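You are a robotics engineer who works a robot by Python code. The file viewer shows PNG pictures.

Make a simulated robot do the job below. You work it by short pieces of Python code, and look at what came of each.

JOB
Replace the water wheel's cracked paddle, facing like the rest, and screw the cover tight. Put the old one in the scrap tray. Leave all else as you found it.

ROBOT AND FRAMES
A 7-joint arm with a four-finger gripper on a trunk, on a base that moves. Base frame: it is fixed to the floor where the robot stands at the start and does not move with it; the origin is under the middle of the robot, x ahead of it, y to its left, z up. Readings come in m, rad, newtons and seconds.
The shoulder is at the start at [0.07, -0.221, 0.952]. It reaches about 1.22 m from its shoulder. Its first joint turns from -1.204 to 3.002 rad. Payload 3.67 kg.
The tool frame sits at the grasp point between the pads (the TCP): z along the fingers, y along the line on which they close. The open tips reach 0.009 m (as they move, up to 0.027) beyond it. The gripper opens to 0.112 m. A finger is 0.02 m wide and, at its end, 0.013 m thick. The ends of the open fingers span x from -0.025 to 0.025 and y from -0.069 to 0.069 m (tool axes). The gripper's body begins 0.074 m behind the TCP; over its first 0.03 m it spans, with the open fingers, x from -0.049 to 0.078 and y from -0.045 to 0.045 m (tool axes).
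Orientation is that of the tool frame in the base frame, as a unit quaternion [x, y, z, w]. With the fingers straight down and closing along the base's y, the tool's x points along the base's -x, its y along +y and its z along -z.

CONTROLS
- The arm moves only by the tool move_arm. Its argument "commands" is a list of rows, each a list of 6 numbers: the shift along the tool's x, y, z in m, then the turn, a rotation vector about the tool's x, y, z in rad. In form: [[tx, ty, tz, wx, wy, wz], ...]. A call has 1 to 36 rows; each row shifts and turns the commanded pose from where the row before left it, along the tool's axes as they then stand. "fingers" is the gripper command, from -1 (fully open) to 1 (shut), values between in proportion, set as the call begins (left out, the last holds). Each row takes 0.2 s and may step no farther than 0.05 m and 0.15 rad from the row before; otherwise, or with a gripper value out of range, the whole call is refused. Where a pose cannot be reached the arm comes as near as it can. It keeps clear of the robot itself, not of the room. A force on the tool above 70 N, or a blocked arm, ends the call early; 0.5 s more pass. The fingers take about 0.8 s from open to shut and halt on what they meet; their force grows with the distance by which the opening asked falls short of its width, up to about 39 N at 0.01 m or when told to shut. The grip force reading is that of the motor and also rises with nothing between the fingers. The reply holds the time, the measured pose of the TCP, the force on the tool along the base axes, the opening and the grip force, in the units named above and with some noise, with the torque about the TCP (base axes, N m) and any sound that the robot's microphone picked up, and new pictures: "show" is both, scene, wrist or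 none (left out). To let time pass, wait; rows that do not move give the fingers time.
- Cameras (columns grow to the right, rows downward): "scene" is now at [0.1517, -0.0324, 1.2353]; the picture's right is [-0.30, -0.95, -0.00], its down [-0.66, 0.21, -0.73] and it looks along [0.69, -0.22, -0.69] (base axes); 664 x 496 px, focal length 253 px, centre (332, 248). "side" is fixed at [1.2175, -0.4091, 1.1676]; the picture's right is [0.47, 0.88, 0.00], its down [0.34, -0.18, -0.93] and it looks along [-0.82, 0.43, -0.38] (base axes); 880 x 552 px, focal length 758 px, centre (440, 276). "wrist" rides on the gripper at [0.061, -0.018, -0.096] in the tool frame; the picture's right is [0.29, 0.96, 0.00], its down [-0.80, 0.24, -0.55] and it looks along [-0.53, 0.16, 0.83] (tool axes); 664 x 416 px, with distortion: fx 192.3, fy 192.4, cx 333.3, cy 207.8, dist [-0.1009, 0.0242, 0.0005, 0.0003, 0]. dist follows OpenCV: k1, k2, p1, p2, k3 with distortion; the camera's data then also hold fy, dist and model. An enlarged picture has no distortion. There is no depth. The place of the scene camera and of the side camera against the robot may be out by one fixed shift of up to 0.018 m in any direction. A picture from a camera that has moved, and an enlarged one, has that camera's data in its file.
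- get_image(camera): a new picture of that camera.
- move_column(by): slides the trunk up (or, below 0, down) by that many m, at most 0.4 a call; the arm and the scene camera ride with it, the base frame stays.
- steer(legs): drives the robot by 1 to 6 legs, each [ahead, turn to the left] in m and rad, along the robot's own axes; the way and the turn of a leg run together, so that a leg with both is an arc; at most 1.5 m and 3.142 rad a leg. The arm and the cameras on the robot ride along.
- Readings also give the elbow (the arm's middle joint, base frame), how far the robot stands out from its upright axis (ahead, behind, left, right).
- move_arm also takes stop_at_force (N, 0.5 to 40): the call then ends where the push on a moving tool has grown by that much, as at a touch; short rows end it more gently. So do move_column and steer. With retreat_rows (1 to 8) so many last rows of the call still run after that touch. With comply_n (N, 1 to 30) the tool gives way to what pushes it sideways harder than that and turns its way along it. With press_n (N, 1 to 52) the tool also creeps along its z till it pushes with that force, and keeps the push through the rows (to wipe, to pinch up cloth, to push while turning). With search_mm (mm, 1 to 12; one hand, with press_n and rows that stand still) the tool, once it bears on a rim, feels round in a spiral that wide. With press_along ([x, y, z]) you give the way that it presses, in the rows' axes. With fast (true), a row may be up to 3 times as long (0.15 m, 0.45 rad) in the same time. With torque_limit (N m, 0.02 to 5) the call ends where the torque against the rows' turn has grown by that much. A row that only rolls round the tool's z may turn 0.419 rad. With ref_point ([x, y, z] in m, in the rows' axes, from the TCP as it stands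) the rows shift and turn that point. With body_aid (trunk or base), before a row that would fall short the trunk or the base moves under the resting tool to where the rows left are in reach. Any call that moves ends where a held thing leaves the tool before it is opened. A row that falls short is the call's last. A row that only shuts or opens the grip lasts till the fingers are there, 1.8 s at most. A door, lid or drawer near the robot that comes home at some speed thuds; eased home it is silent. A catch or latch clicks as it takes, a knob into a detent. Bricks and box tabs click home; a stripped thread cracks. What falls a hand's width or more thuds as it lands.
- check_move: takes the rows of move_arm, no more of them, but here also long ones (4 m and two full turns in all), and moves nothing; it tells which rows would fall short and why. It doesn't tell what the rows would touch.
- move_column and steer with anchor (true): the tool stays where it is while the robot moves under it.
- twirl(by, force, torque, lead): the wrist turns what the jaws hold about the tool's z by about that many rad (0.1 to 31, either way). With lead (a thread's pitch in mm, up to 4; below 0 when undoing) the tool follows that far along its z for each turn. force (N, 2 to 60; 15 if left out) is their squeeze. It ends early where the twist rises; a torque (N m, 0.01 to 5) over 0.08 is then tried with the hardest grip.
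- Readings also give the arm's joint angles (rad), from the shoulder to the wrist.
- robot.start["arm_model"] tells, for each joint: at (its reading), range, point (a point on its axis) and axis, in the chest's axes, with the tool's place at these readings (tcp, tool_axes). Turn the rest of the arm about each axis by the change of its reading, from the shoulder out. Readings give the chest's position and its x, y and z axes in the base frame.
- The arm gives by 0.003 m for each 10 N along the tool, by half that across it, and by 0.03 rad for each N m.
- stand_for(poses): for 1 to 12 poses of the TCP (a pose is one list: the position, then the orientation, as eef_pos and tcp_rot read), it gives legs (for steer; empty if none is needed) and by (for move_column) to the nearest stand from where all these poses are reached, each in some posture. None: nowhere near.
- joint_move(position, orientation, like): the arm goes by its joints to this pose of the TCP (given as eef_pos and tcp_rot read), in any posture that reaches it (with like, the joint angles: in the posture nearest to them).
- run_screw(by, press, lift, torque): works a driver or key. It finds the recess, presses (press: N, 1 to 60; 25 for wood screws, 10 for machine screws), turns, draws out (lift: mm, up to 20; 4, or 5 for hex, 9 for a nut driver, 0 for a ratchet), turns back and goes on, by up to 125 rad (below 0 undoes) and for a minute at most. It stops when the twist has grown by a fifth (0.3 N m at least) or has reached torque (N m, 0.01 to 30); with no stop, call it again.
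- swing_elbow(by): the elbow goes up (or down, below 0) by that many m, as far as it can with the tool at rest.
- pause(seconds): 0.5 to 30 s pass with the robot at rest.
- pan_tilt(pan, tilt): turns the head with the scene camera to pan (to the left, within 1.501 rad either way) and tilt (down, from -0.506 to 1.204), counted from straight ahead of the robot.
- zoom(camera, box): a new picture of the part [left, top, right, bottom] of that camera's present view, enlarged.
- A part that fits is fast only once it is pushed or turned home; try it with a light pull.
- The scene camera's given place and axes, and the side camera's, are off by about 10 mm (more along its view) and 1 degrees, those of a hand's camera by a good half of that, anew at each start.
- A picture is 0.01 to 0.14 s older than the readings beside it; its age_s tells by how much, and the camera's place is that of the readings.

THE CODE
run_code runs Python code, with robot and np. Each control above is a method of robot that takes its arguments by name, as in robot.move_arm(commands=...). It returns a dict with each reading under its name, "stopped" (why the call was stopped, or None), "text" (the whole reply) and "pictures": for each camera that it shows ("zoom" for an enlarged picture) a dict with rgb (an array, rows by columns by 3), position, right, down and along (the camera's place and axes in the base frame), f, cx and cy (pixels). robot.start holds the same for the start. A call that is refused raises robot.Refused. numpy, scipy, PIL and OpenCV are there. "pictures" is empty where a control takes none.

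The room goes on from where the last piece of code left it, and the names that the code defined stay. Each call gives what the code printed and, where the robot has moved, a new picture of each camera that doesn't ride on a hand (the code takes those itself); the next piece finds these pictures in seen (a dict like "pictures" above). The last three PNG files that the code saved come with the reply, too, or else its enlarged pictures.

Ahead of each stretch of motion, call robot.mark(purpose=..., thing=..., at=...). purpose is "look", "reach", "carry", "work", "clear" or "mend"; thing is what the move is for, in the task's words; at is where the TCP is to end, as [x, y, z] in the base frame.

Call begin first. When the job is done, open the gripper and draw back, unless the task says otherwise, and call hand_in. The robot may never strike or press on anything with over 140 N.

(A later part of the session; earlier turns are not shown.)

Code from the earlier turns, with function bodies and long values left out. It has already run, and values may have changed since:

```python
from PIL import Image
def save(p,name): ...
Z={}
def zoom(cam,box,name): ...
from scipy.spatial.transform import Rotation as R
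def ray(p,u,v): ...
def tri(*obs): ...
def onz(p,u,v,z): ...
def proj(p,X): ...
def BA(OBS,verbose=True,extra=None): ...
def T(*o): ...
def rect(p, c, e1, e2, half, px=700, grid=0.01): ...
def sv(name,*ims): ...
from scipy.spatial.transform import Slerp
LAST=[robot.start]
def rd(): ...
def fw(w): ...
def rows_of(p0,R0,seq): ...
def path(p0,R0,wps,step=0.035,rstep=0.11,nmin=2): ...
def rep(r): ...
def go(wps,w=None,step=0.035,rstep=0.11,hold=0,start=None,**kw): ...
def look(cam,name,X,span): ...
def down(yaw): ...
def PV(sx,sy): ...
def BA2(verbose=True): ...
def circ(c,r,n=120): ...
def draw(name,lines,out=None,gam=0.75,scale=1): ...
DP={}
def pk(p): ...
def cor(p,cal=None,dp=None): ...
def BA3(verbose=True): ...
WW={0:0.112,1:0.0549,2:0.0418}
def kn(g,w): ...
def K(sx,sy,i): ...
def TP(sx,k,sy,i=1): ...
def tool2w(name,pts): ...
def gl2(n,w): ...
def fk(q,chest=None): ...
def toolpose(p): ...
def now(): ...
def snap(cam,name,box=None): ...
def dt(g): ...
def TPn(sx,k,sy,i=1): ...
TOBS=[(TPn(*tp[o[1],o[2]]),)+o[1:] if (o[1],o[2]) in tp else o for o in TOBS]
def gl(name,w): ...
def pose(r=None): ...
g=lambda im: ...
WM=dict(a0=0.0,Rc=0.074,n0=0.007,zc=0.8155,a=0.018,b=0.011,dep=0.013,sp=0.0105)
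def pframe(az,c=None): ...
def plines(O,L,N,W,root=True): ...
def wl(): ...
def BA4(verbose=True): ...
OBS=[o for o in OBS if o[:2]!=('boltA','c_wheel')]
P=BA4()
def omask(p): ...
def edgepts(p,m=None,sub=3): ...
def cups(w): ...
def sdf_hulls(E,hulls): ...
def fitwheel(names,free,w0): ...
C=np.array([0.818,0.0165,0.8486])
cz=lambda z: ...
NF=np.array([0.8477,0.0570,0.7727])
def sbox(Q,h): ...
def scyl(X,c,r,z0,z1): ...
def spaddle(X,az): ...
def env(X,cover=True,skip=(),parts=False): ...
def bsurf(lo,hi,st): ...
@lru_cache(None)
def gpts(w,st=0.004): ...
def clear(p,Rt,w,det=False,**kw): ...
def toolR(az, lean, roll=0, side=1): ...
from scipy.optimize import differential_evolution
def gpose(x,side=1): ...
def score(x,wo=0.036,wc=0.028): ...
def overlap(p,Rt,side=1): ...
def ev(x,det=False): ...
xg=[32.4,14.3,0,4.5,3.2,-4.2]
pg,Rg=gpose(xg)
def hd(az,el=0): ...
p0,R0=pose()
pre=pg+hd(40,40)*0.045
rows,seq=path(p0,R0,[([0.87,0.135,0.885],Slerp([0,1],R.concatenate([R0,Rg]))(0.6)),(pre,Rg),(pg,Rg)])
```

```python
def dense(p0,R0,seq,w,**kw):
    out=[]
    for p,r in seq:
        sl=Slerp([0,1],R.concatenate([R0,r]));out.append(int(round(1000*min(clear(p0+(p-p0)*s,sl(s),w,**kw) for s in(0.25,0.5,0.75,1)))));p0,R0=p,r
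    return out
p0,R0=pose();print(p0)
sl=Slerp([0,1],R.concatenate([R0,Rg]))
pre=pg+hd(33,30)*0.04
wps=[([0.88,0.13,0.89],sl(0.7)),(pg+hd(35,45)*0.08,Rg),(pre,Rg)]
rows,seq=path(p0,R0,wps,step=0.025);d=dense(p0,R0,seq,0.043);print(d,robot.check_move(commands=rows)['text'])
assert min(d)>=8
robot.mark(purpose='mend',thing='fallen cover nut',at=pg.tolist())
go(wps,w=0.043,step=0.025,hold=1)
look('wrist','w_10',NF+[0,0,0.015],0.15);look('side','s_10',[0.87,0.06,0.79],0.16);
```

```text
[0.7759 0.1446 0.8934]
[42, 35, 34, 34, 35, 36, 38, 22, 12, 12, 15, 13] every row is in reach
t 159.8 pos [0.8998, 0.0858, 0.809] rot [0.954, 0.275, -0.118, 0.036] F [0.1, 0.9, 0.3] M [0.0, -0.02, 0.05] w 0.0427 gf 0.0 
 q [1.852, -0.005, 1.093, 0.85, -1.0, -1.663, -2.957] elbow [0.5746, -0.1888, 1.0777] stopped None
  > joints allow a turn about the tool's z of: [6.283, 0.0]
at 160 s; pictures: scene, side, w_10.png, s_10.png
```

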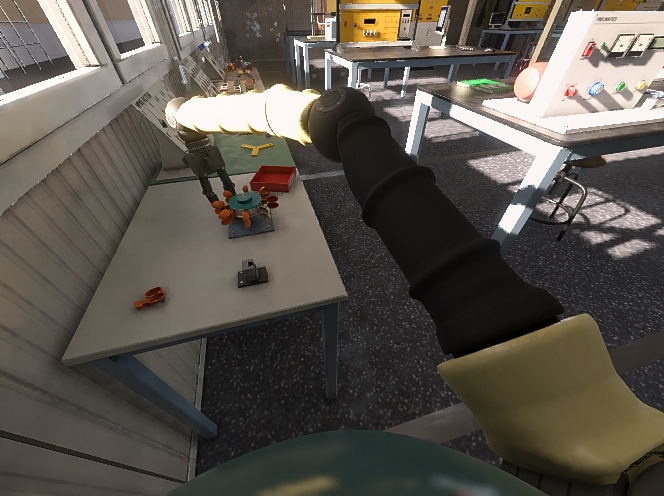

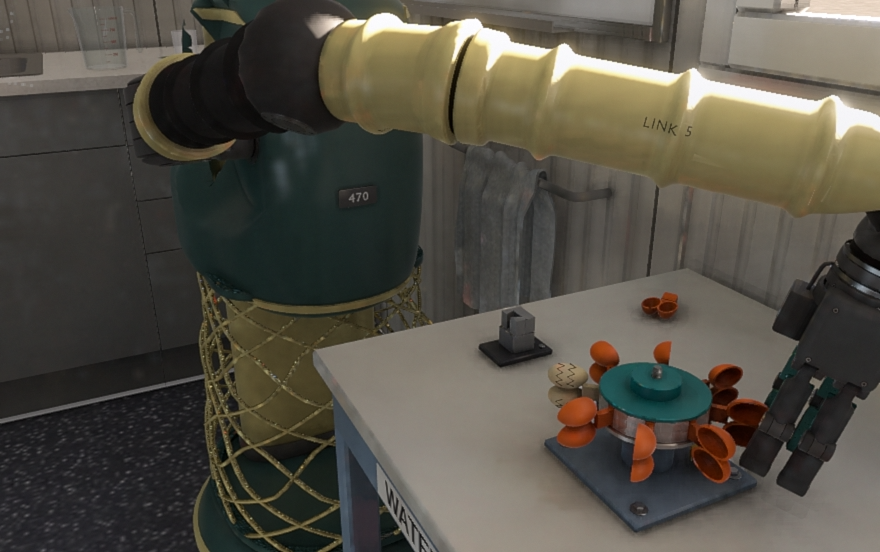

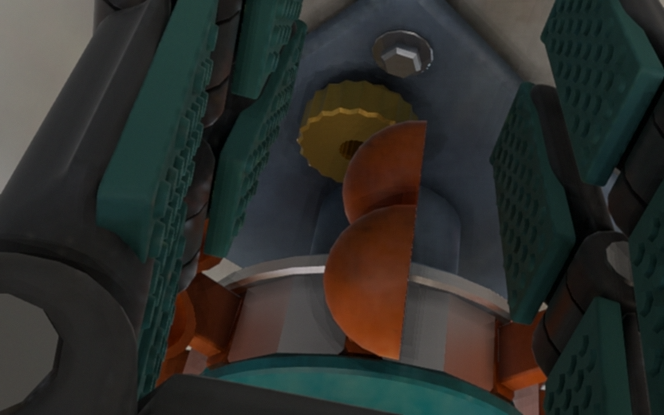

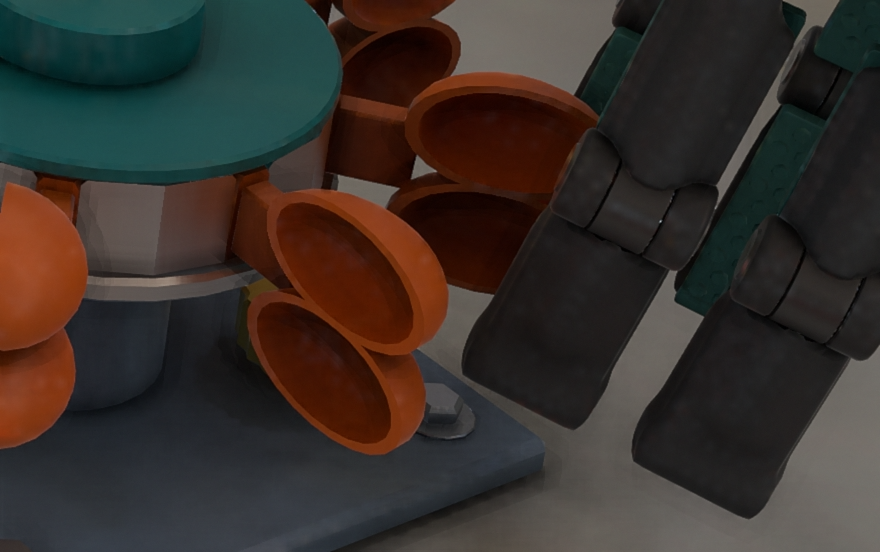

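```python
WW[3]=0.043
OBS+=[('boltB','w_10',401,60),('boltB','s_10',437,398),('nutF','w_10',352,151),('nutF','w_7',324,225)]
print(Z['w_10']['eef'],pre)
ls=[circ(NF,0.015),circ(NF,0.004),circ(NF-[0,0,0.012],0.015),circ(cz(0.8035),0.047),circ(cz(0.8005),0.047),[P['boltB']]]
for k in(0,1,2):ls+=plines(*pframe(WM['a0']+45*k))
draw('w_10',ls+gl('w_10',0.043),'d1',scale=1.7);draw('s_10',ls+gl('s_10',0.043),'d2',scale=1.3)
P=BA4()
draw('w_10',ls+gl('w_10',0.043),'d3',scale=1.7);
```

```text
(array([0.9016, 0.0852, 0.809 ]), array([ 0.9537,  0.2741, -0.1179,  0.0372])) [0.9008 0.0861 0.8079]
{'side': array([ 0.0112,  0.0057,  0.0008, -0.0058, -0.0018,  0.0064]), 'scene': array([ 0.0033,  0.0102,  0.0057,  0.007 , -0.0014,  0.003 ]), 'wrist': array([ 0.0046,  0.003 , -0.0055,  0.0056, -0.0026, -0.0079])}
{'xk': 0.0263, 'xp': 0.0264, 'yp': 0.0281, 'zp': -0.0775, 'xo': 0.0252, 'xi': 0.005, 'ell': 0.0556, 'dk': 0.0133, 'dy': 0.0007, 'reach': 0.0272}
{'boltA': [0.7703, 0.0678, 0.761], 'boltB': [0.8702, 0.0652, 0.7611], 'cupA': [0.5822, 0.2355, 0.7639], 'cupB': [0.601, 0.2446, 0.7636], 'hA': [0.6042, 0.0432, 0.7975], 'hB': [0.5737, 0.0441, 0.7976], 'hbolt': [0.6047, 0.0538, 0.7598], 'nut': [0.8186, 0.0165, 0.8545], 'nutF': [0.8485, 0.0579, 0.7734], 'stud': [0.8186, 0.0164, 0.8483], 't1': [0.477, -0.1723, 0.75], 't2': [0.494, 0.3878, 0.7494]}
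pose [ 0.6647 -0.3126  1.0367] [-0.1 -0.   0.1  0.3 -0.1  0. ]
pose [0.776  0.1436 0.8942] [-1.   2.9 -0.1  2.7  0.5  1.9]
pose [0.8155 0.0176 0.8683] [ 0.3 -0.6 -1.1  1.4 -0.3 -0.5]
pose [0.8207 0.0097 0.9458] [ 0.5  0.4  0.4 -1.4  0.1 -0.1]
pose [0.9016 0.0852 0.809 ] [-0.5 -0.1  0.4 -0.1  0.4 -0. ]
rms 0.5793376387400758 big res [('tool', ('w_g1', 420, 92), [1.5, -1.5])]
at 160 s; pictures: d1.png, d2.png, d3.png
```

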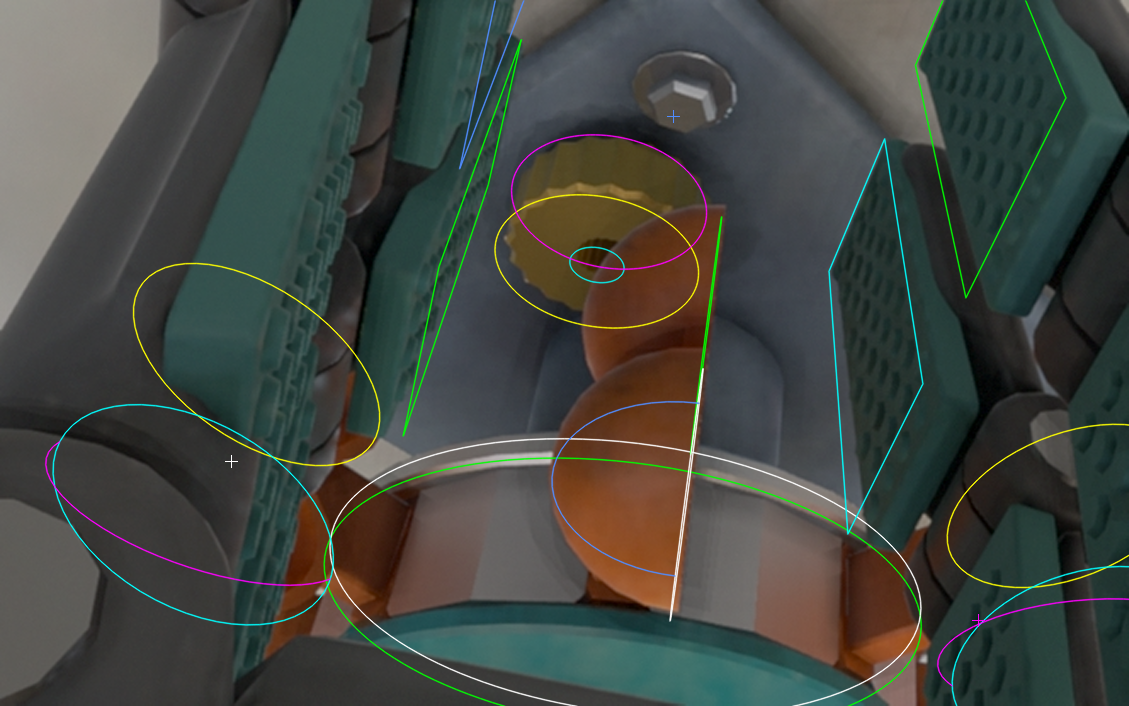

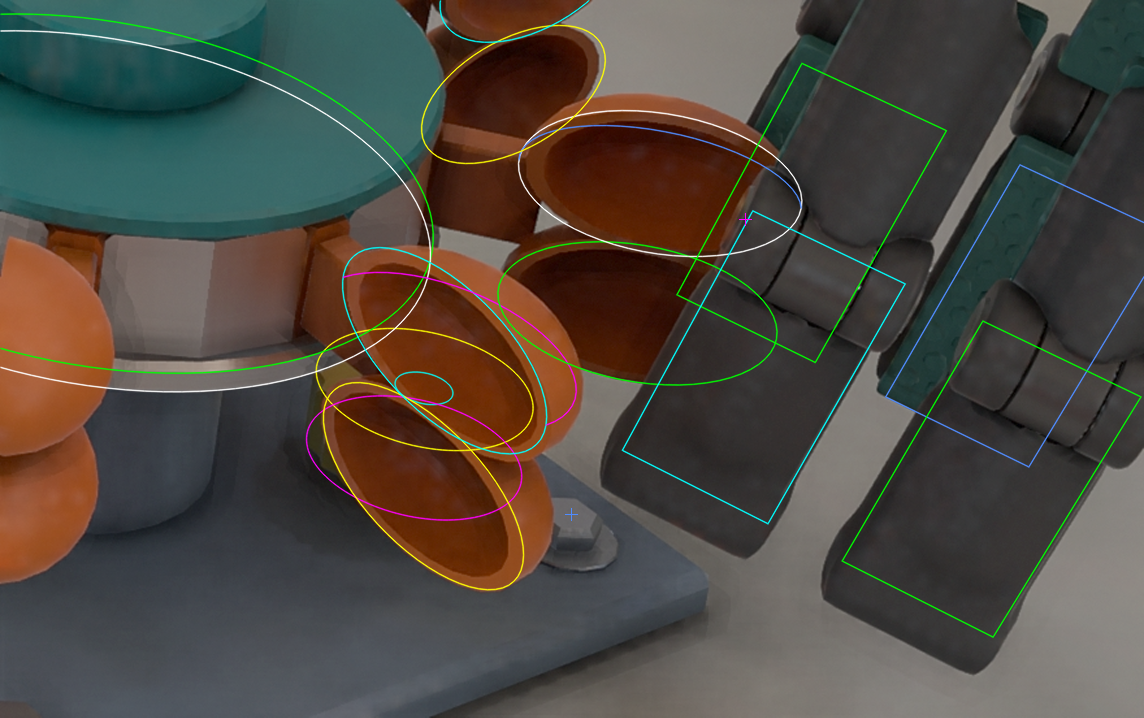

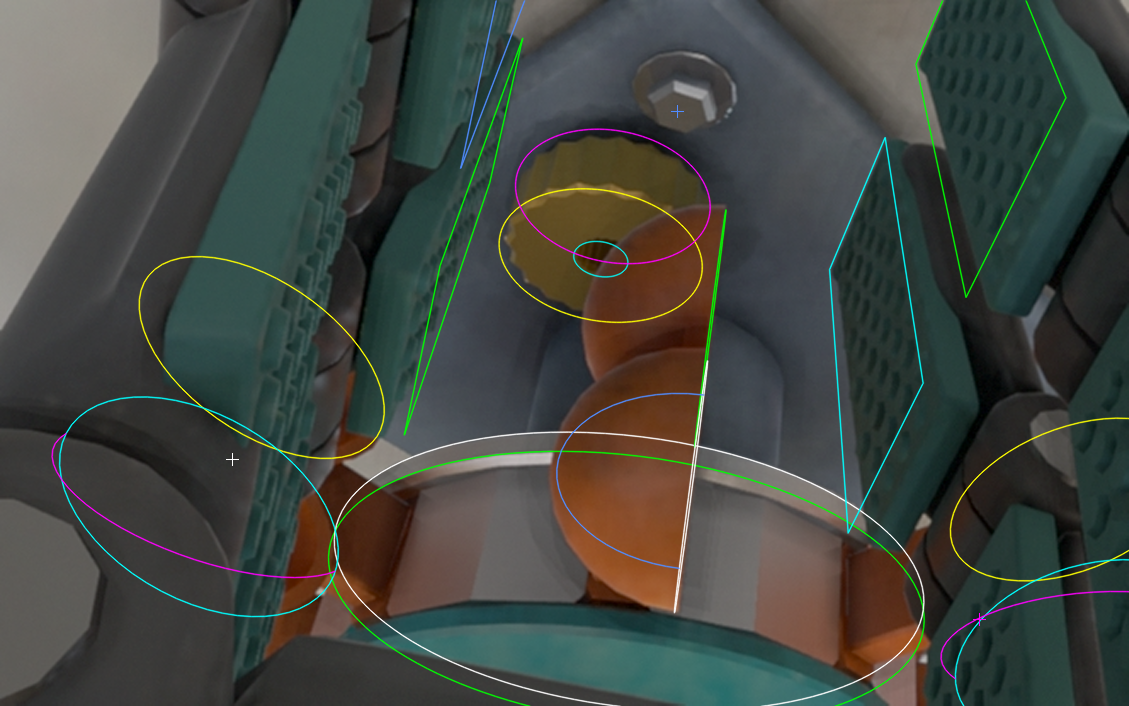

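```python
cur=np.array([0.9014,0.0853,0.8089]);Rc_=R.from_quat(Z['w_10']['eef'][1])
tg=pg+[0.0003,0.0003,0]
go([(tg+hd(34,22)*0.012,Rc_),(tg,Rc_)],start=(cur,Rc_),step=0.005,stop_at_force=4,hold=1)
look('wrist','w_11',NF+[0,0,0.005],0.13);look('side','s_11',[0.86,0.05,0.785],0.14)
print(Z['w_11']['eef'],pg)
draw('w_11',ls+gl('w_11',0.043),'d1',scale=1.7);
```

```text
t 162.2 pos [0.8706, 0.0675, 0.7883] rot [0.954, 0.275, -0.118, 0.036] F [-0.1, 0.2, 0.2] M [-0.01, -0.01, -0.04] w 0.0427 gf 0.1 
 q [1.874, 0.073, 1.075, 1.033, -0.998, -1.59, -2.883] elbow [0.57, -0.2268, 1.0914] stopped None
  > joints allow a turn about the tool's z of: [5.76, -0.175]
(array([0.87  , 0.0675, 0.7878]), array([ 0.9537,  0.274 , -0.1183,  0.0368])) [0.8717 0.0673 0.7879]
at 162 s; pictures: scene, side, w_11.png, s_11.png, d1.png
```

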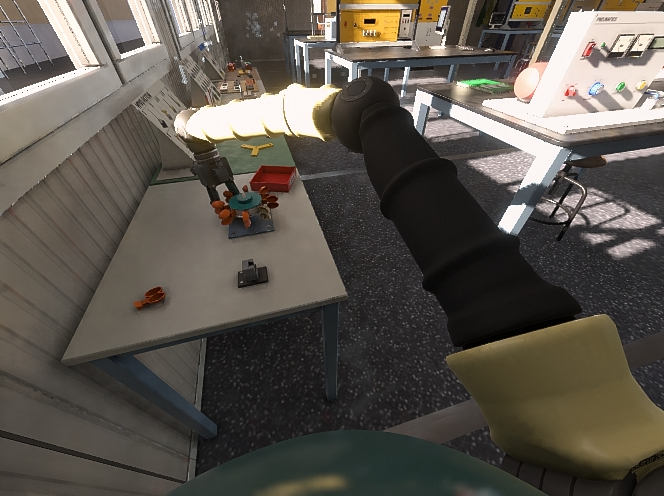

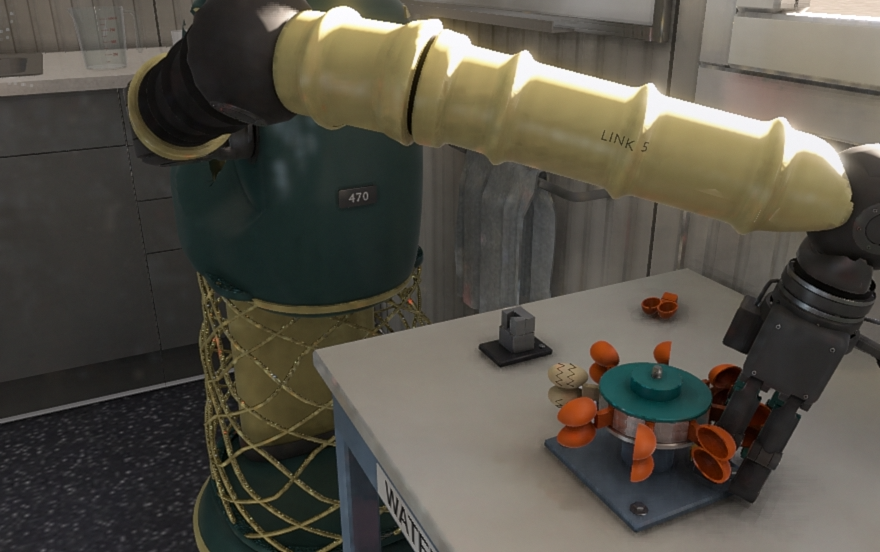

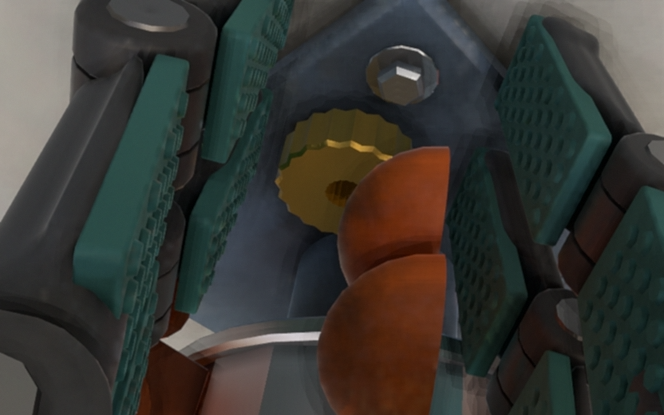

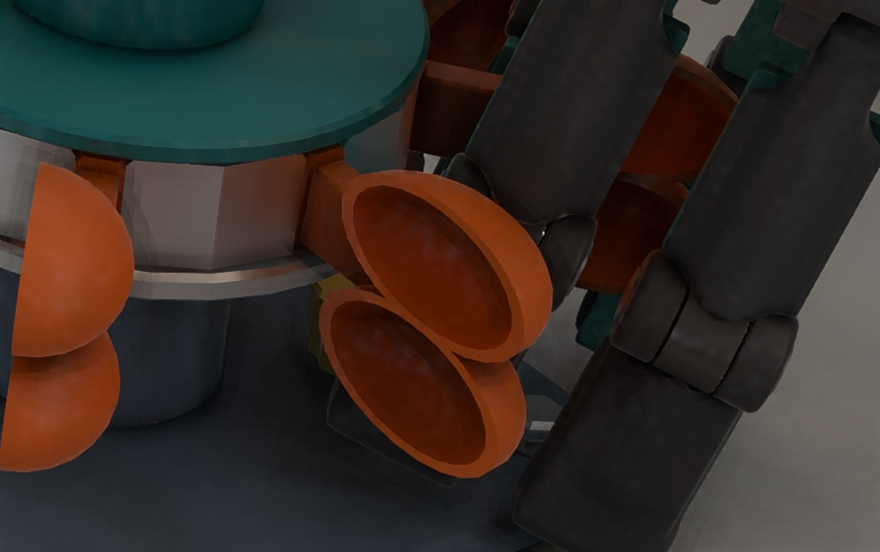

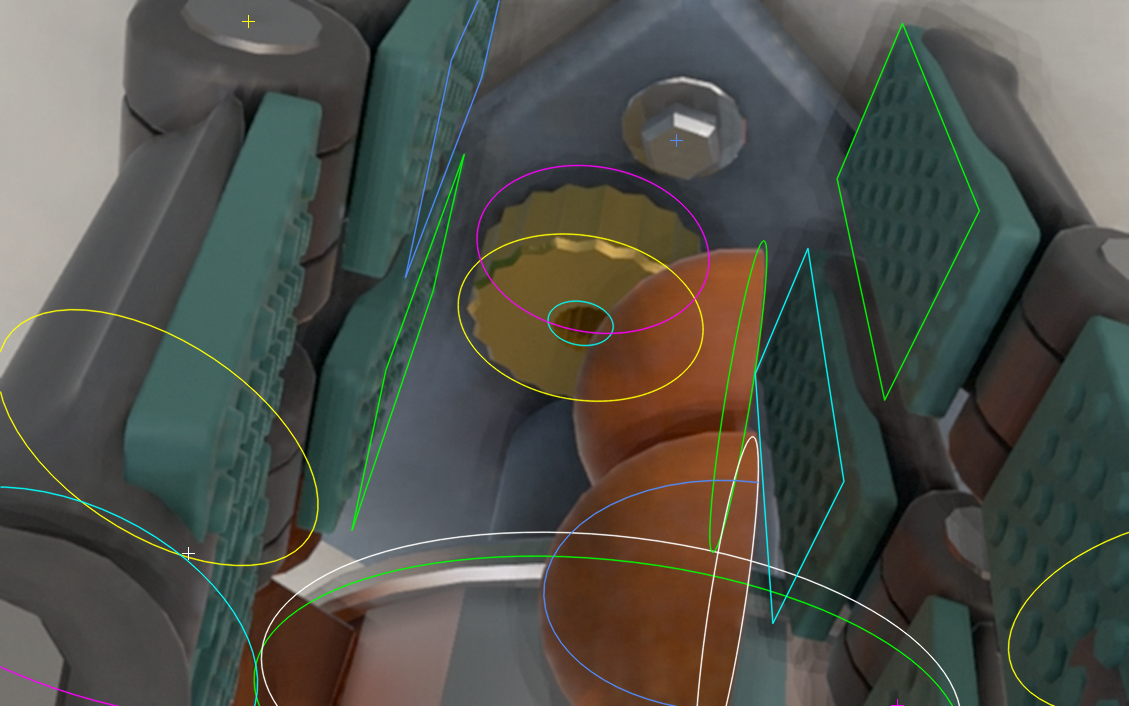

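```python
robot.mark(purpose='mend',thing='fallen cover nut',at=(pg+hd(31,55)*0.009).tolist())
rep(robot.move_arm(commands=[[0.]*6]*3,fingers=fw(0.0245)))
r=LAST[0]
if r['gripper_width']>0.026 and r['grip_force']>5:
    cur=np.array([0.8707,0.0675,0.788])
    go([(cur+hd(31,55)*0.009,Rc_)],start=(cur,Rc_),step=0.004,stop_at_force=5)
look('wrist','w_12',NF+[0,0,0.005],0.13);look('side','s_12',[0.86,0.05,0.785],0.14);
```

```text
t 163.2 pos [0.871, 0.067, 0.7884] rot [0.954, 0.273, -0.117, 0.037] F [0.3, -0.4, 1.2] M [-0.02, -0.08, 0.03] w 0.0294 gf 16.4 
 q [1.876, 0.073, 1.075, 1.033, -1.0, -1.59, -2.883] elbow [0.57, -0.2268, 1.0914] stopped None
  > mean force: [0.52, -0.6, 0.86]
  > joints allow a turn about the tool's z of: [5.76, -0.175]
t 164.5 pos [0.8758, 0.0717, 0.795] rot [0.954, 0.275, -0.117, 0.036] F [-0.2, -1.0, -1.0] M [-0.05, 0.0, 0.0] w 0.0294 gf 16.3 
 q [1.876, 0.059, 1.077, 1.005, -0.993, -1.604, -2.896] elbow [0.5743, -0.2221, 1.0907] stopped None
  > joints allow a turn about the tool's z of: [5.934, -0.175]
at 165 s; pictures: scene, side, w_12.png, s_12.png
```

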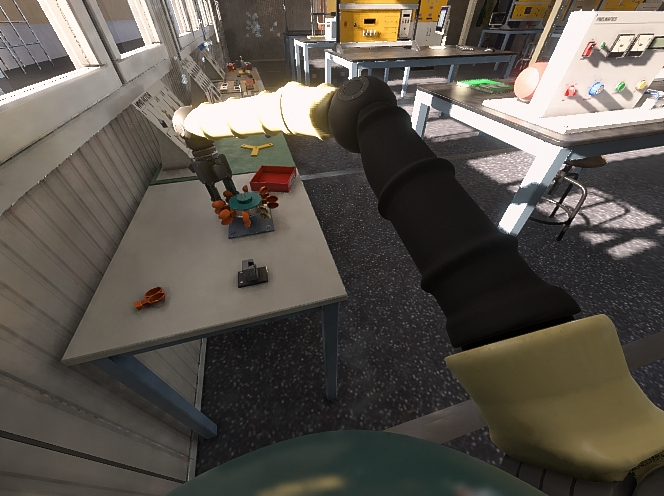

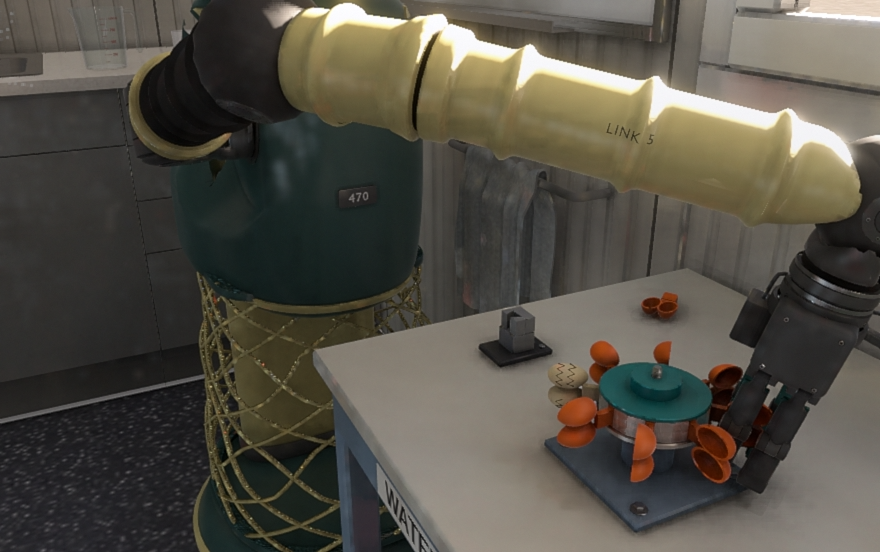

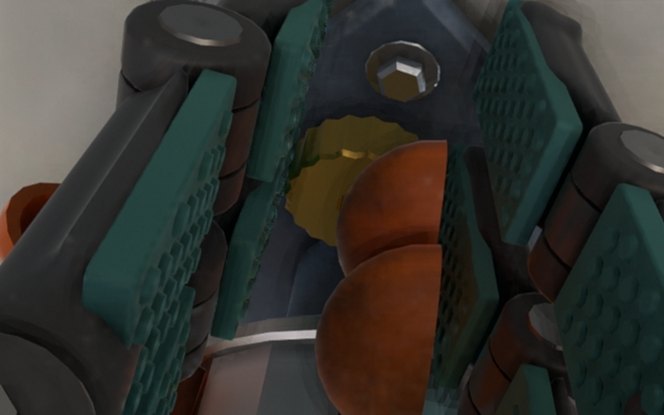

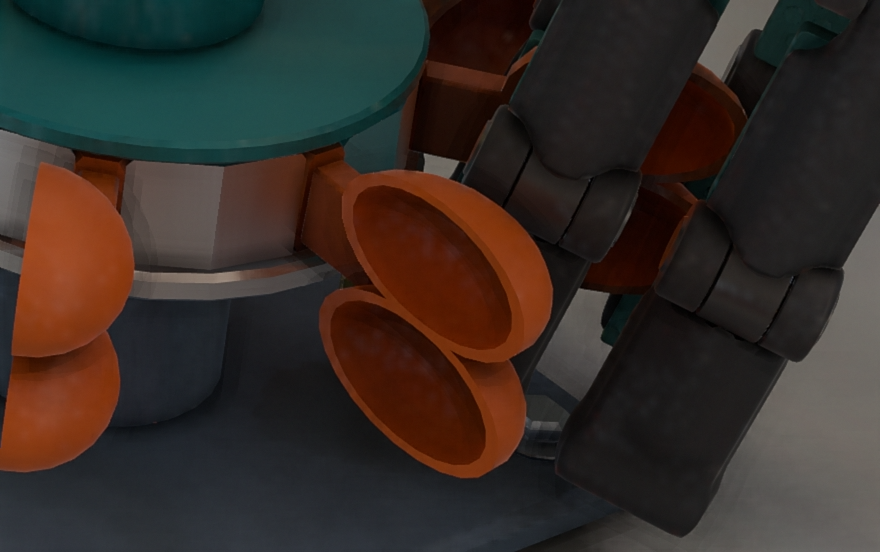

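```python
cur=np.array([0.8756,0.0708,0.795])
t1=cur+hd(31)*0.05+[0,0,0.001];t2=cur+hd(31)*0.05+hd(45)*0.025+[0,0,-0.004]
print([round(clear(cur+hd(31)*d,Rc_,0.0294)*1000,1) for d in np.arange(0,0.06,0.01)])
robot.mark(purpose='mend',thing='fallen cover nut',at=t2.tolist())
go([(t1,Rc_),(t2,Rc_)],start=(cur,Rc_),step=0.008,stop_at_force=5)
p0,R0=pose();nt=p0+R0.apply([-0.0205,0,0.021]);print(nt)
look('wrist','w_13',nt,0.11);look('side','s_13',nt,0.12);look('scene','c_13',nt,0.17);
```

```text
[np.float64(2.5), np.float64(3.5), np.float64(5.3), np.float64(7.3), np.float64(9.5), np.float64(11.5)]
t 168.3 pos [0.9325, 0.1097, 0.7921] rot [0.954, 0.275, -0.118, 0.032] F [0.4, -1.0, -1.4] M [-0.02, 0.0, 0.03] w 0.0294 gf 16.6 
 q [1.595, -0.098, 1.688, 0.586, -1.62, -1.899, -3.012] elbow [0.5847, -0.1338, 0.9684] stopped None
  > joints allow a turn about the tool's z of: [5.934, 0.0]
[0.9114 0.0968 0.7766]
at 168 s; pictures: scene, side, w_13.png, s_13.png, c_13.png
```

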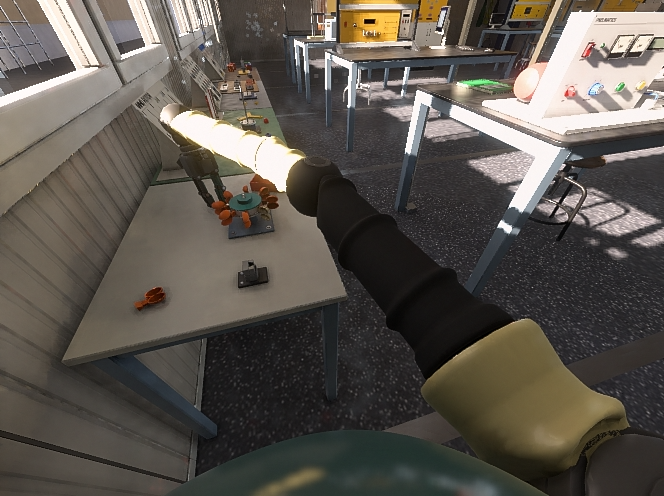

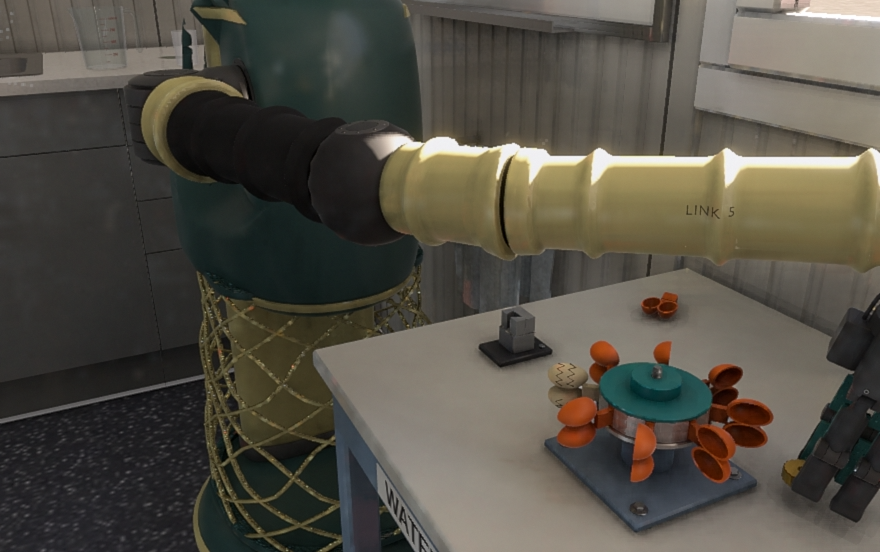

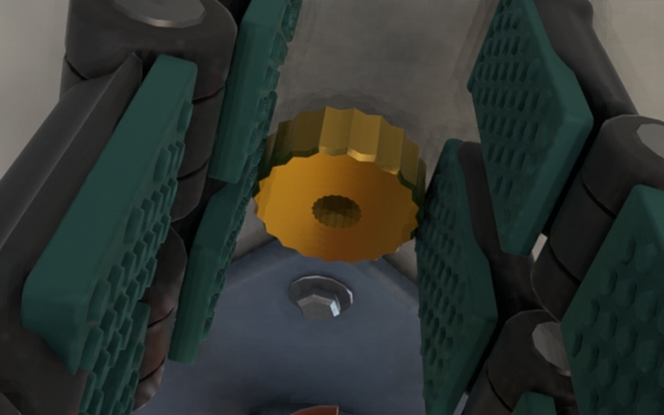

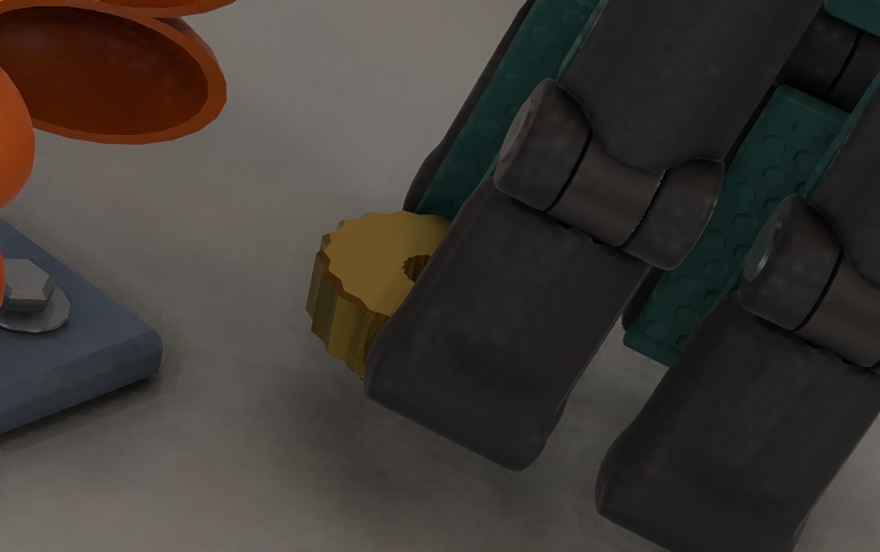

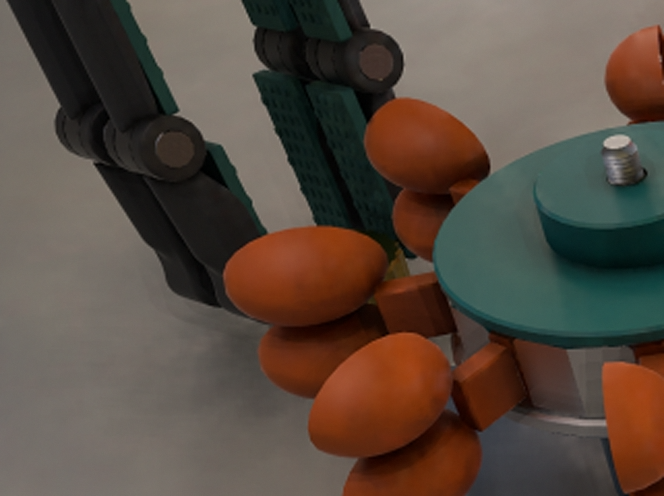

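```python
X,e=T(('w_13',337,211),('s_13',428,270));print(X,e)
def ring(c,n,r,k=100):
    n=np.array(n,float);n/=np.linalg.norm(n);a=np.cross(n,[0.3,0.2,1] if abs(n[2])<0.9 else [1,0,0]);a/=np.linalg.norm(a);b=np.cross(n,a);t=np.linspace(0,2*np.pi,k)
    return c+r*(np.outer(np.cos(t),a)+np.outer(np.sin(t),b))
ims=[];im2=[]
for t in(0,7,14):
    n=hd(32,90-t);l=[ring(X,n,0.0142),ring(X,n,0.004),ring(X-n*0.0115,n,0.0148),[X-hd(32,-t)*0.0148,X-hd(32,-t)*0.0148-n*0.012]]
    ims.append(draw('w_13',l,scale=2)[170:570,450:900]);im2.append(draw('s_13',l,scale=1.6)[280:680,420:870])
Image.fromarray(np.vstack([np.hstack(ims),np.hstack(im2)])).save('d1.png')
```

```text
[0.9101 0.0963 0.7766] [0.0008, 0.0008]
at 168 s; pictures: d1.png
```

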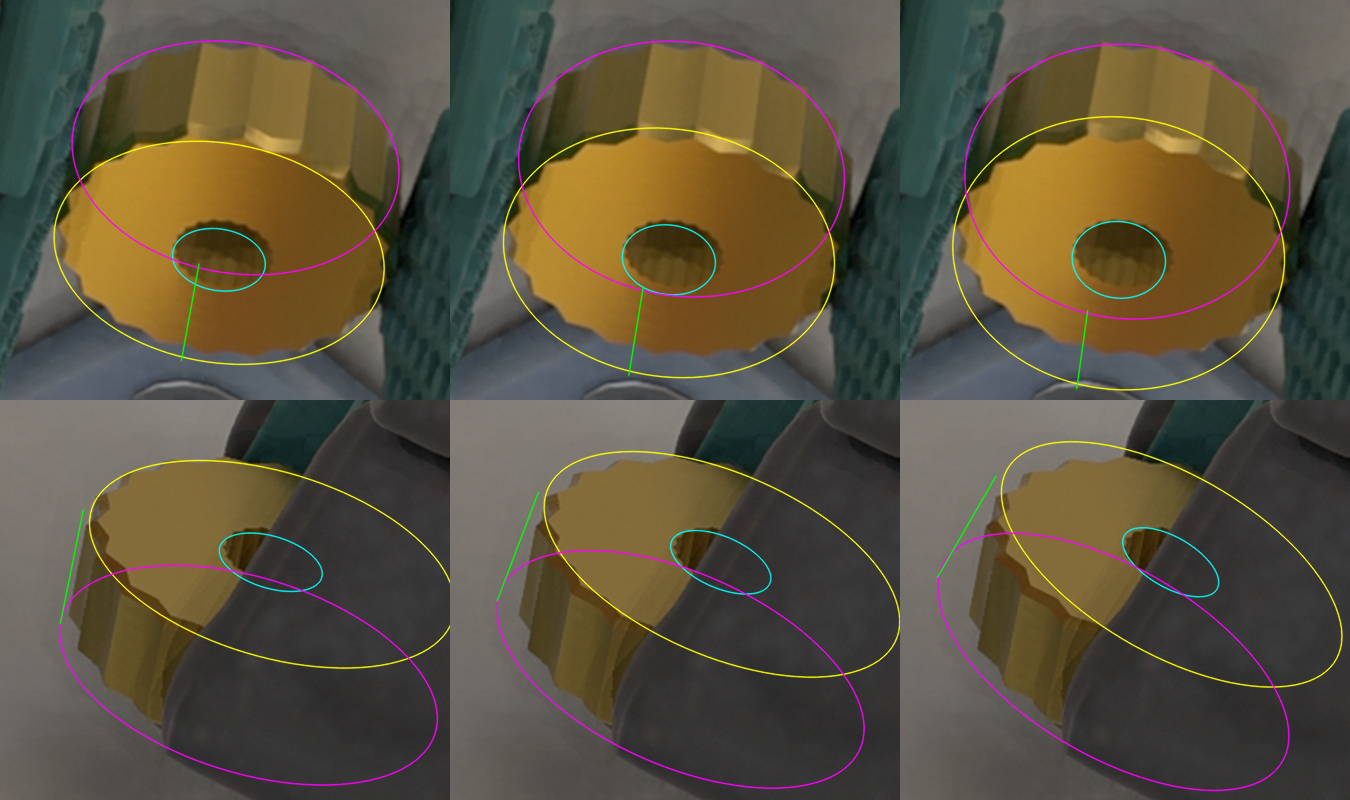

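```python
p0,R0=pose();dR=R.from_rotvec(np.cross([0,0,1],hd(32))*np.radians(-3))
R1=dR*R0;p1=X+dR.apply(p0-X)+[0,0,-0.0098]
print(clear(p1,R1,0.0294,True))
robot.mark(purpose='mend',thing='fallen cover nut',at=p1.tolist())
go([(p1,R1)],step=0.002,stop_at_force=3)
look('wrist','w_14',X-[0,0,0.01],0.11);look('side','s_14',X-[0,0,0.01],0.12);
```

```text
[(1.1, 'table'), (30.5, 'plate'), (31.0, 'pad1'), (39.8, 'bolt0.8700.065'), (57.8, 'pad0')]
t 170.1 pos [0.9309, 0.1108, 0.7815] rot [0.956, 0.276, -0.095, 0.028] F [-0.2, 0.3, -0.4] M [-0.04, -0.01, 0.02] w 0.0294 gf 16.5 
 q [1.574, -0.047, 1.682, 0.689, -1.62, -1.838, -2.962] elbow [0.5875, -0.1588, 0.9698] stopped None
  > joints allow a turn about the tool's z of: [5.934, 0.0]
at 170 s; pictures: scene, side, w_14.png, s_14.png
```

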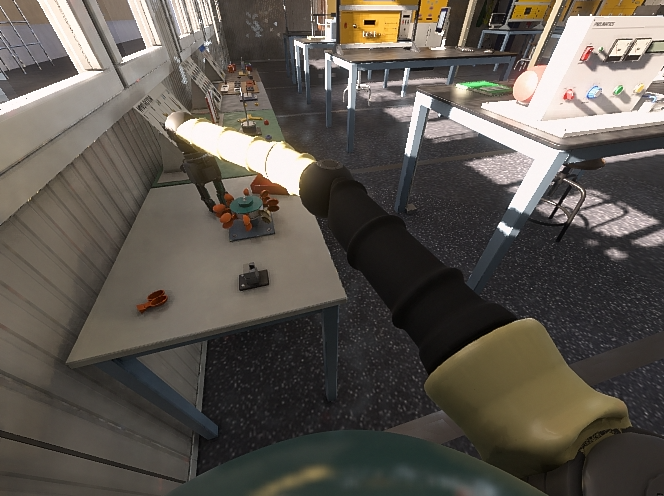

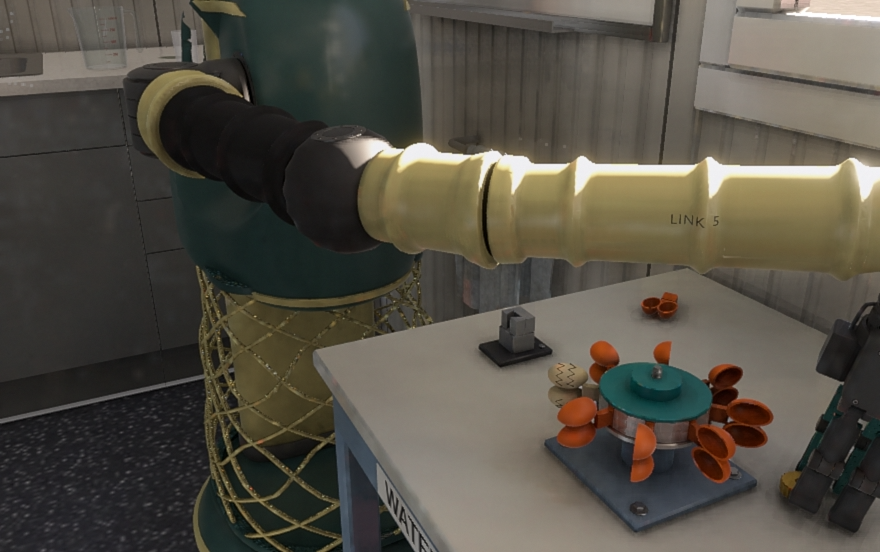

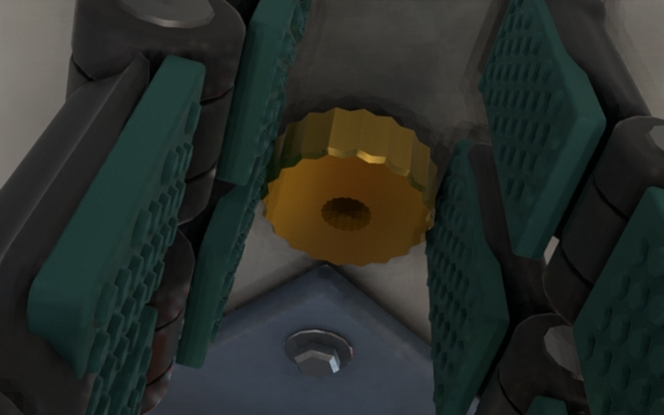

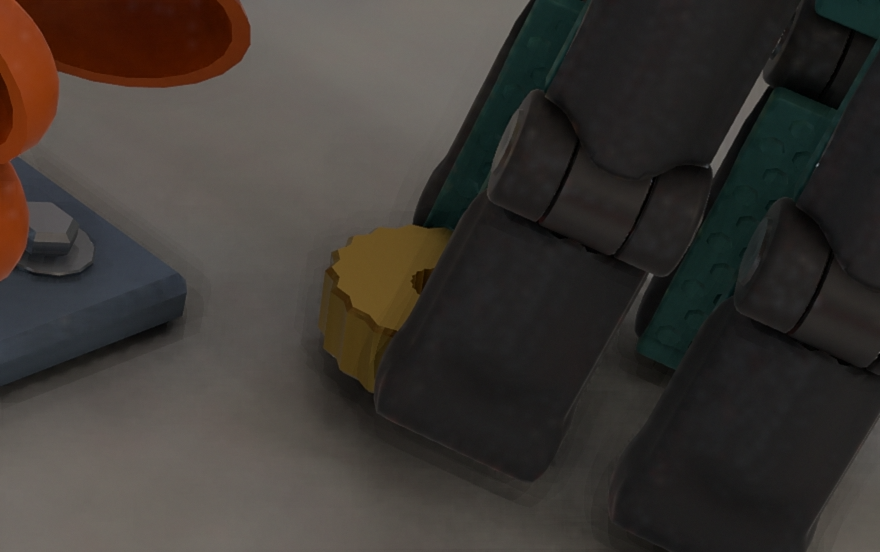

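```python
p0,R0=pose()
robot.mark(purpose='clear',thing='cover nut',at=(p0+[0,0,0.06]).tolist())
wps=[(p0+[0.002,0.002,0.05],R0),([0.89,0.08,0.90],Slerp([0,1],R.concatenate([R0,down(150)]))(0.4)),([0.83,0.025,0.915],down(160)),([C[0],C[1],0.893],down(150))]
rows,seq=path(p0,R0,wps,step=0.03);print(dense(p0,R0,seq,0.056))
assert min(dense(p0,R0,seq,0.056)[1:])>8
rep(robot.move_arm(commands=[[0.]*6]*2,fingers=fw(0.056)))
robot.mark(purpose='reach',thing='cover',at=[C[0],C[1],0.857])
rep(robot.move_arm(commands=rows+[[0.]*6]))
look('wrist','w_15',[C[0],C[1],0.84],0.13);look('side','s_15',[0.91,0.096,0.76],0.12);look('side','s_15b',[C[0],C[1],0.85],0.15);
```

```text
[5, 20, 29, 24, 25, 34, 43, 40, 39, 39, 41, 33, 29]
t 170.8 pos [0.9317, 0.1098, 0.7837] rot [0.956, 0.276, -0.095, 0.028] F [0.4, -0.3, -1.6] M [-0.02, -0.06, 0.0] w 0.0562 gf 0.0 
 q [1.576, -0.047, 1.682, 0.689, -1.62, -1.838, -2.962] elbow [0.5914, -0.1606, 0.9708] stopped None
  > mean force: [-0.22, 0.22, 0.07]
  > joints allow a turn about the tool's z of: [5.934, 0.0]
t 174.1 pos [0.8169, 0.0174, 0.8948] rot [0.966, -0.26, 0.003, -0.002] F [0.7, 0.2, -0.2] M [-0.02, 0.01, 0.03] w 0.0562 gf 0.1 
 q [1.866, 0.382, 1.449, 1.447, -1.306, -1.59, -1.566] elbow [0.5452, -0.3782, 1.0936] stopped None
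  > joints allow a turn about the tool's z of: [5.236, -1.396]
at 174 s; pictures: scene, side, w_15.png, s_15.png, s_15b.png
```

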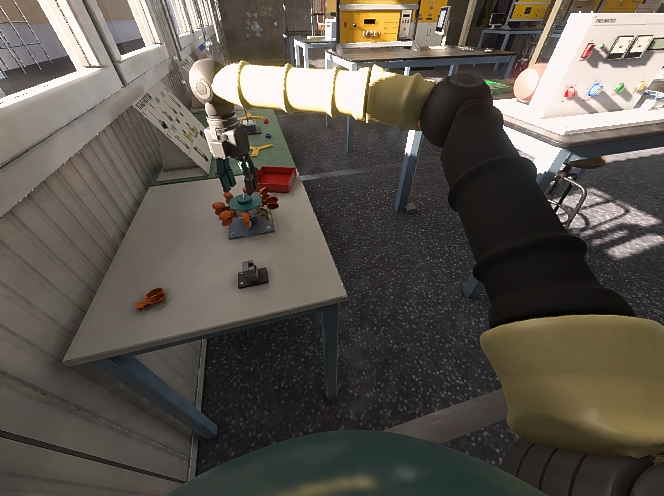

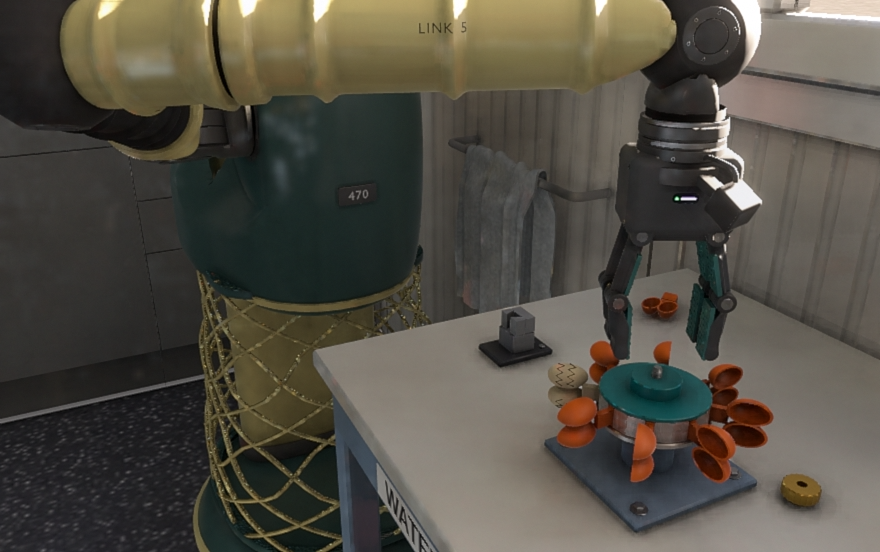

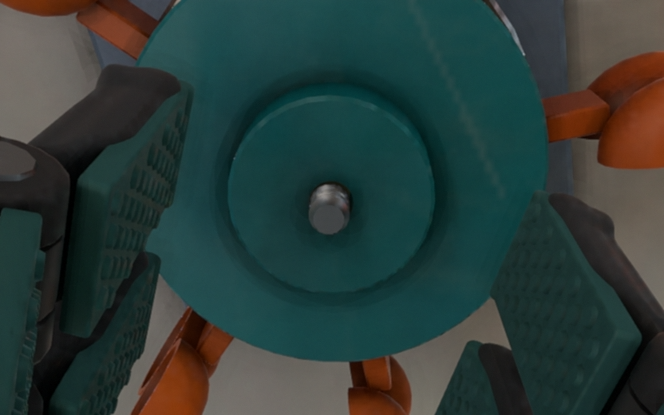

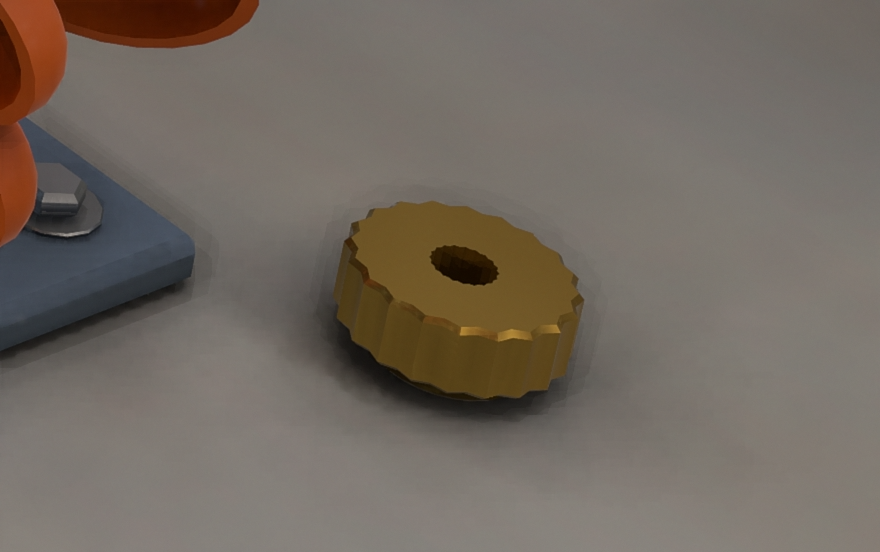

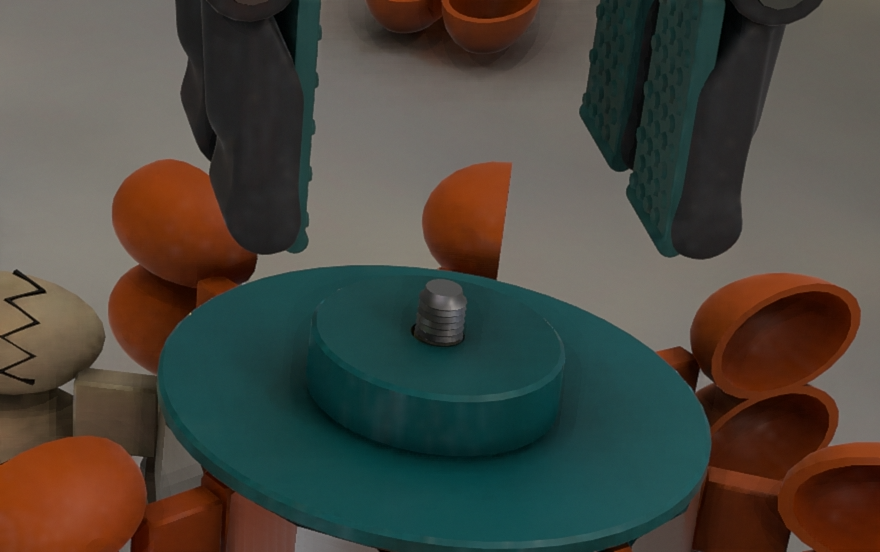

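```python
WW[4]=0.0561
OBS+=[('stud','w_15',328,220),('stud','s_15b',443,287),('boltB','s_15',58,178)]
TOBS+=[(TPn(1,'xo',1,4),'s_15b',667,256),(TPn(1,'xi',1,4),'s_15b',628,193),(TPn(-1,'xi',1,4),'s_15b',615,170),(TPn(-1,'xo',1,4),'s_15b',581,113)]
P=BA4();C=P['stud'].copy()
def curp(n): return Z[n]['eef'][0]+DP.get(pk(Z[n]),np.zeros(6))[:3]
cur=curp('w_15');print(cur,pose()[0])
ls=[circ(cz(0.839),0.0205),circ(cz(0.828),0.021),circ(cz(0.828),0.045),circ(cz(0.8486),0.003)]
sv('d1',draw('w_15',ls,scale=1.327)[:552],draw('s_15b',ls))
```

```text
{'side': array([ 0.0096,  0.0067,  0.0031, -0.0055, -0.0008,  0.0077]), 'scene': array([ 0.0038,  0.0096,  0.0077,  0.0057, -0.0014,  0.0012]), 'wrist': array([ 0.0042,  0.0034, -0.0041,  0.0084, -0.0015, -0.0078])}
{'xk': 0.0253, 'xp': 0.0253, 'yp': 0.0281, 'zp': -0.0765, 'xo': 0.0253, 'xi': 0.0048, 'ell': 0.0555, 'dk': 0.0133, 'dy': -0.0006, 'reach': 0.0272}
{'boltA': [0.7699, 0.067, 0.7601], 'boltB': [0.8691, 0.0642, 0.7602], 'cupA': [0.5819, 0.2341, 0.763], 'cupB': [0.6006, 0.2432, 0.7627], 'hA': [0.604, 0.042, 0.7969], 'hB': [0.5736, 0.0429, 0.797], 'hbolt': [0.6043, 0.0527, 0.7592], 'nut': [0.8177, 0.0155, 0.8535], 'nutF': [0.8476, 0.057, 0.7726], 'stud': [0.8177, 0.0155, 0.8471], 't1': [0.4772, -0.1729, 0.7499], 't2': [0.494, 0.3862, 0.7484]}
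pose [ 0.6647 -0.3126  1.0367] [-0.2 -0.2 -0.3 -0.3  0.   0.2]
pose [0.776  0.1436 0.8942] [-1.2  1.5 -0.7  2.4  2.9  2. ]
pose [0.8155 0.0176 0.8683] [-0.4 -1.1 -1.8  1.3 -0.4 -0.7]
pose [0.8186 0.0173 0.8934] [33.3 37.   5.7 -0.7  0.6  0.4]
pose [0.8207 0.0097 0.9458] [ 0.  -0.1 -0.4 -2.   0.3 -0.3]
pose [0.9016 0.0852 0.809 ] [-0.6 -0.3  0.7 -0.3  0.5  0. ]
rms 10.529895668481371 big res [('nut', ('w_1z', 365.5, 269), [-0.7, -1.9]), ('nut', ('w_2z', 338.5, 228), [-0.7, -1.8]), ('boltB', ('s_10', 437, 398), [1.6, -1.1]), ('stud', ('w_15', 328, 220), [123.5, 59.2]), ('tool', ('w_g1', 420, 92), [0.3, -2.8]), ('tool', ('w_g1', 402, 137), [-1.9, -0.9]), ('tool', ('w_g1', 391, 159), [-0.6, -2.2]), ('tool', ('w_g1', 376, 195), [-2.0, -0.5]), ('tool', ('c_grip', 518, 274), [1.3, 1.3]), ('tool', ('s_15b', 667, 256), [-2.1, -0.3]), ('tool', ('s_15b', 615, 170), [-1.5, -1.0])]
[0.8519 0.0543 0.8991] [0.8178 0.0174 0.8941]
Traceback (most recent call last):
  File "code43", line 9, in <module>
    sv('d1',draw('w_15',ls,scale=1.327)[:552],draw('s_15b',ls))
    ~~^^^^^^^^^^^^^^^^^^^^^^^^^^^^^^^^^^^^^^^^^^^^^^^^^^^^^^^^^
  File "code7", line 18, in sv
    def sv(name,*ims): Image.fromarray(np.hstack(ims)).save(name+'.png')
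                                       ~~~~~~~~~^^^^^
ValueError: all the input array dimensions except for the concatenation axis must match exactly, but along dimension 0, the array at index 0 has size 551 and the array at index 1 has size 552
at 174 s; pictures: none, as the robot has not moved
```

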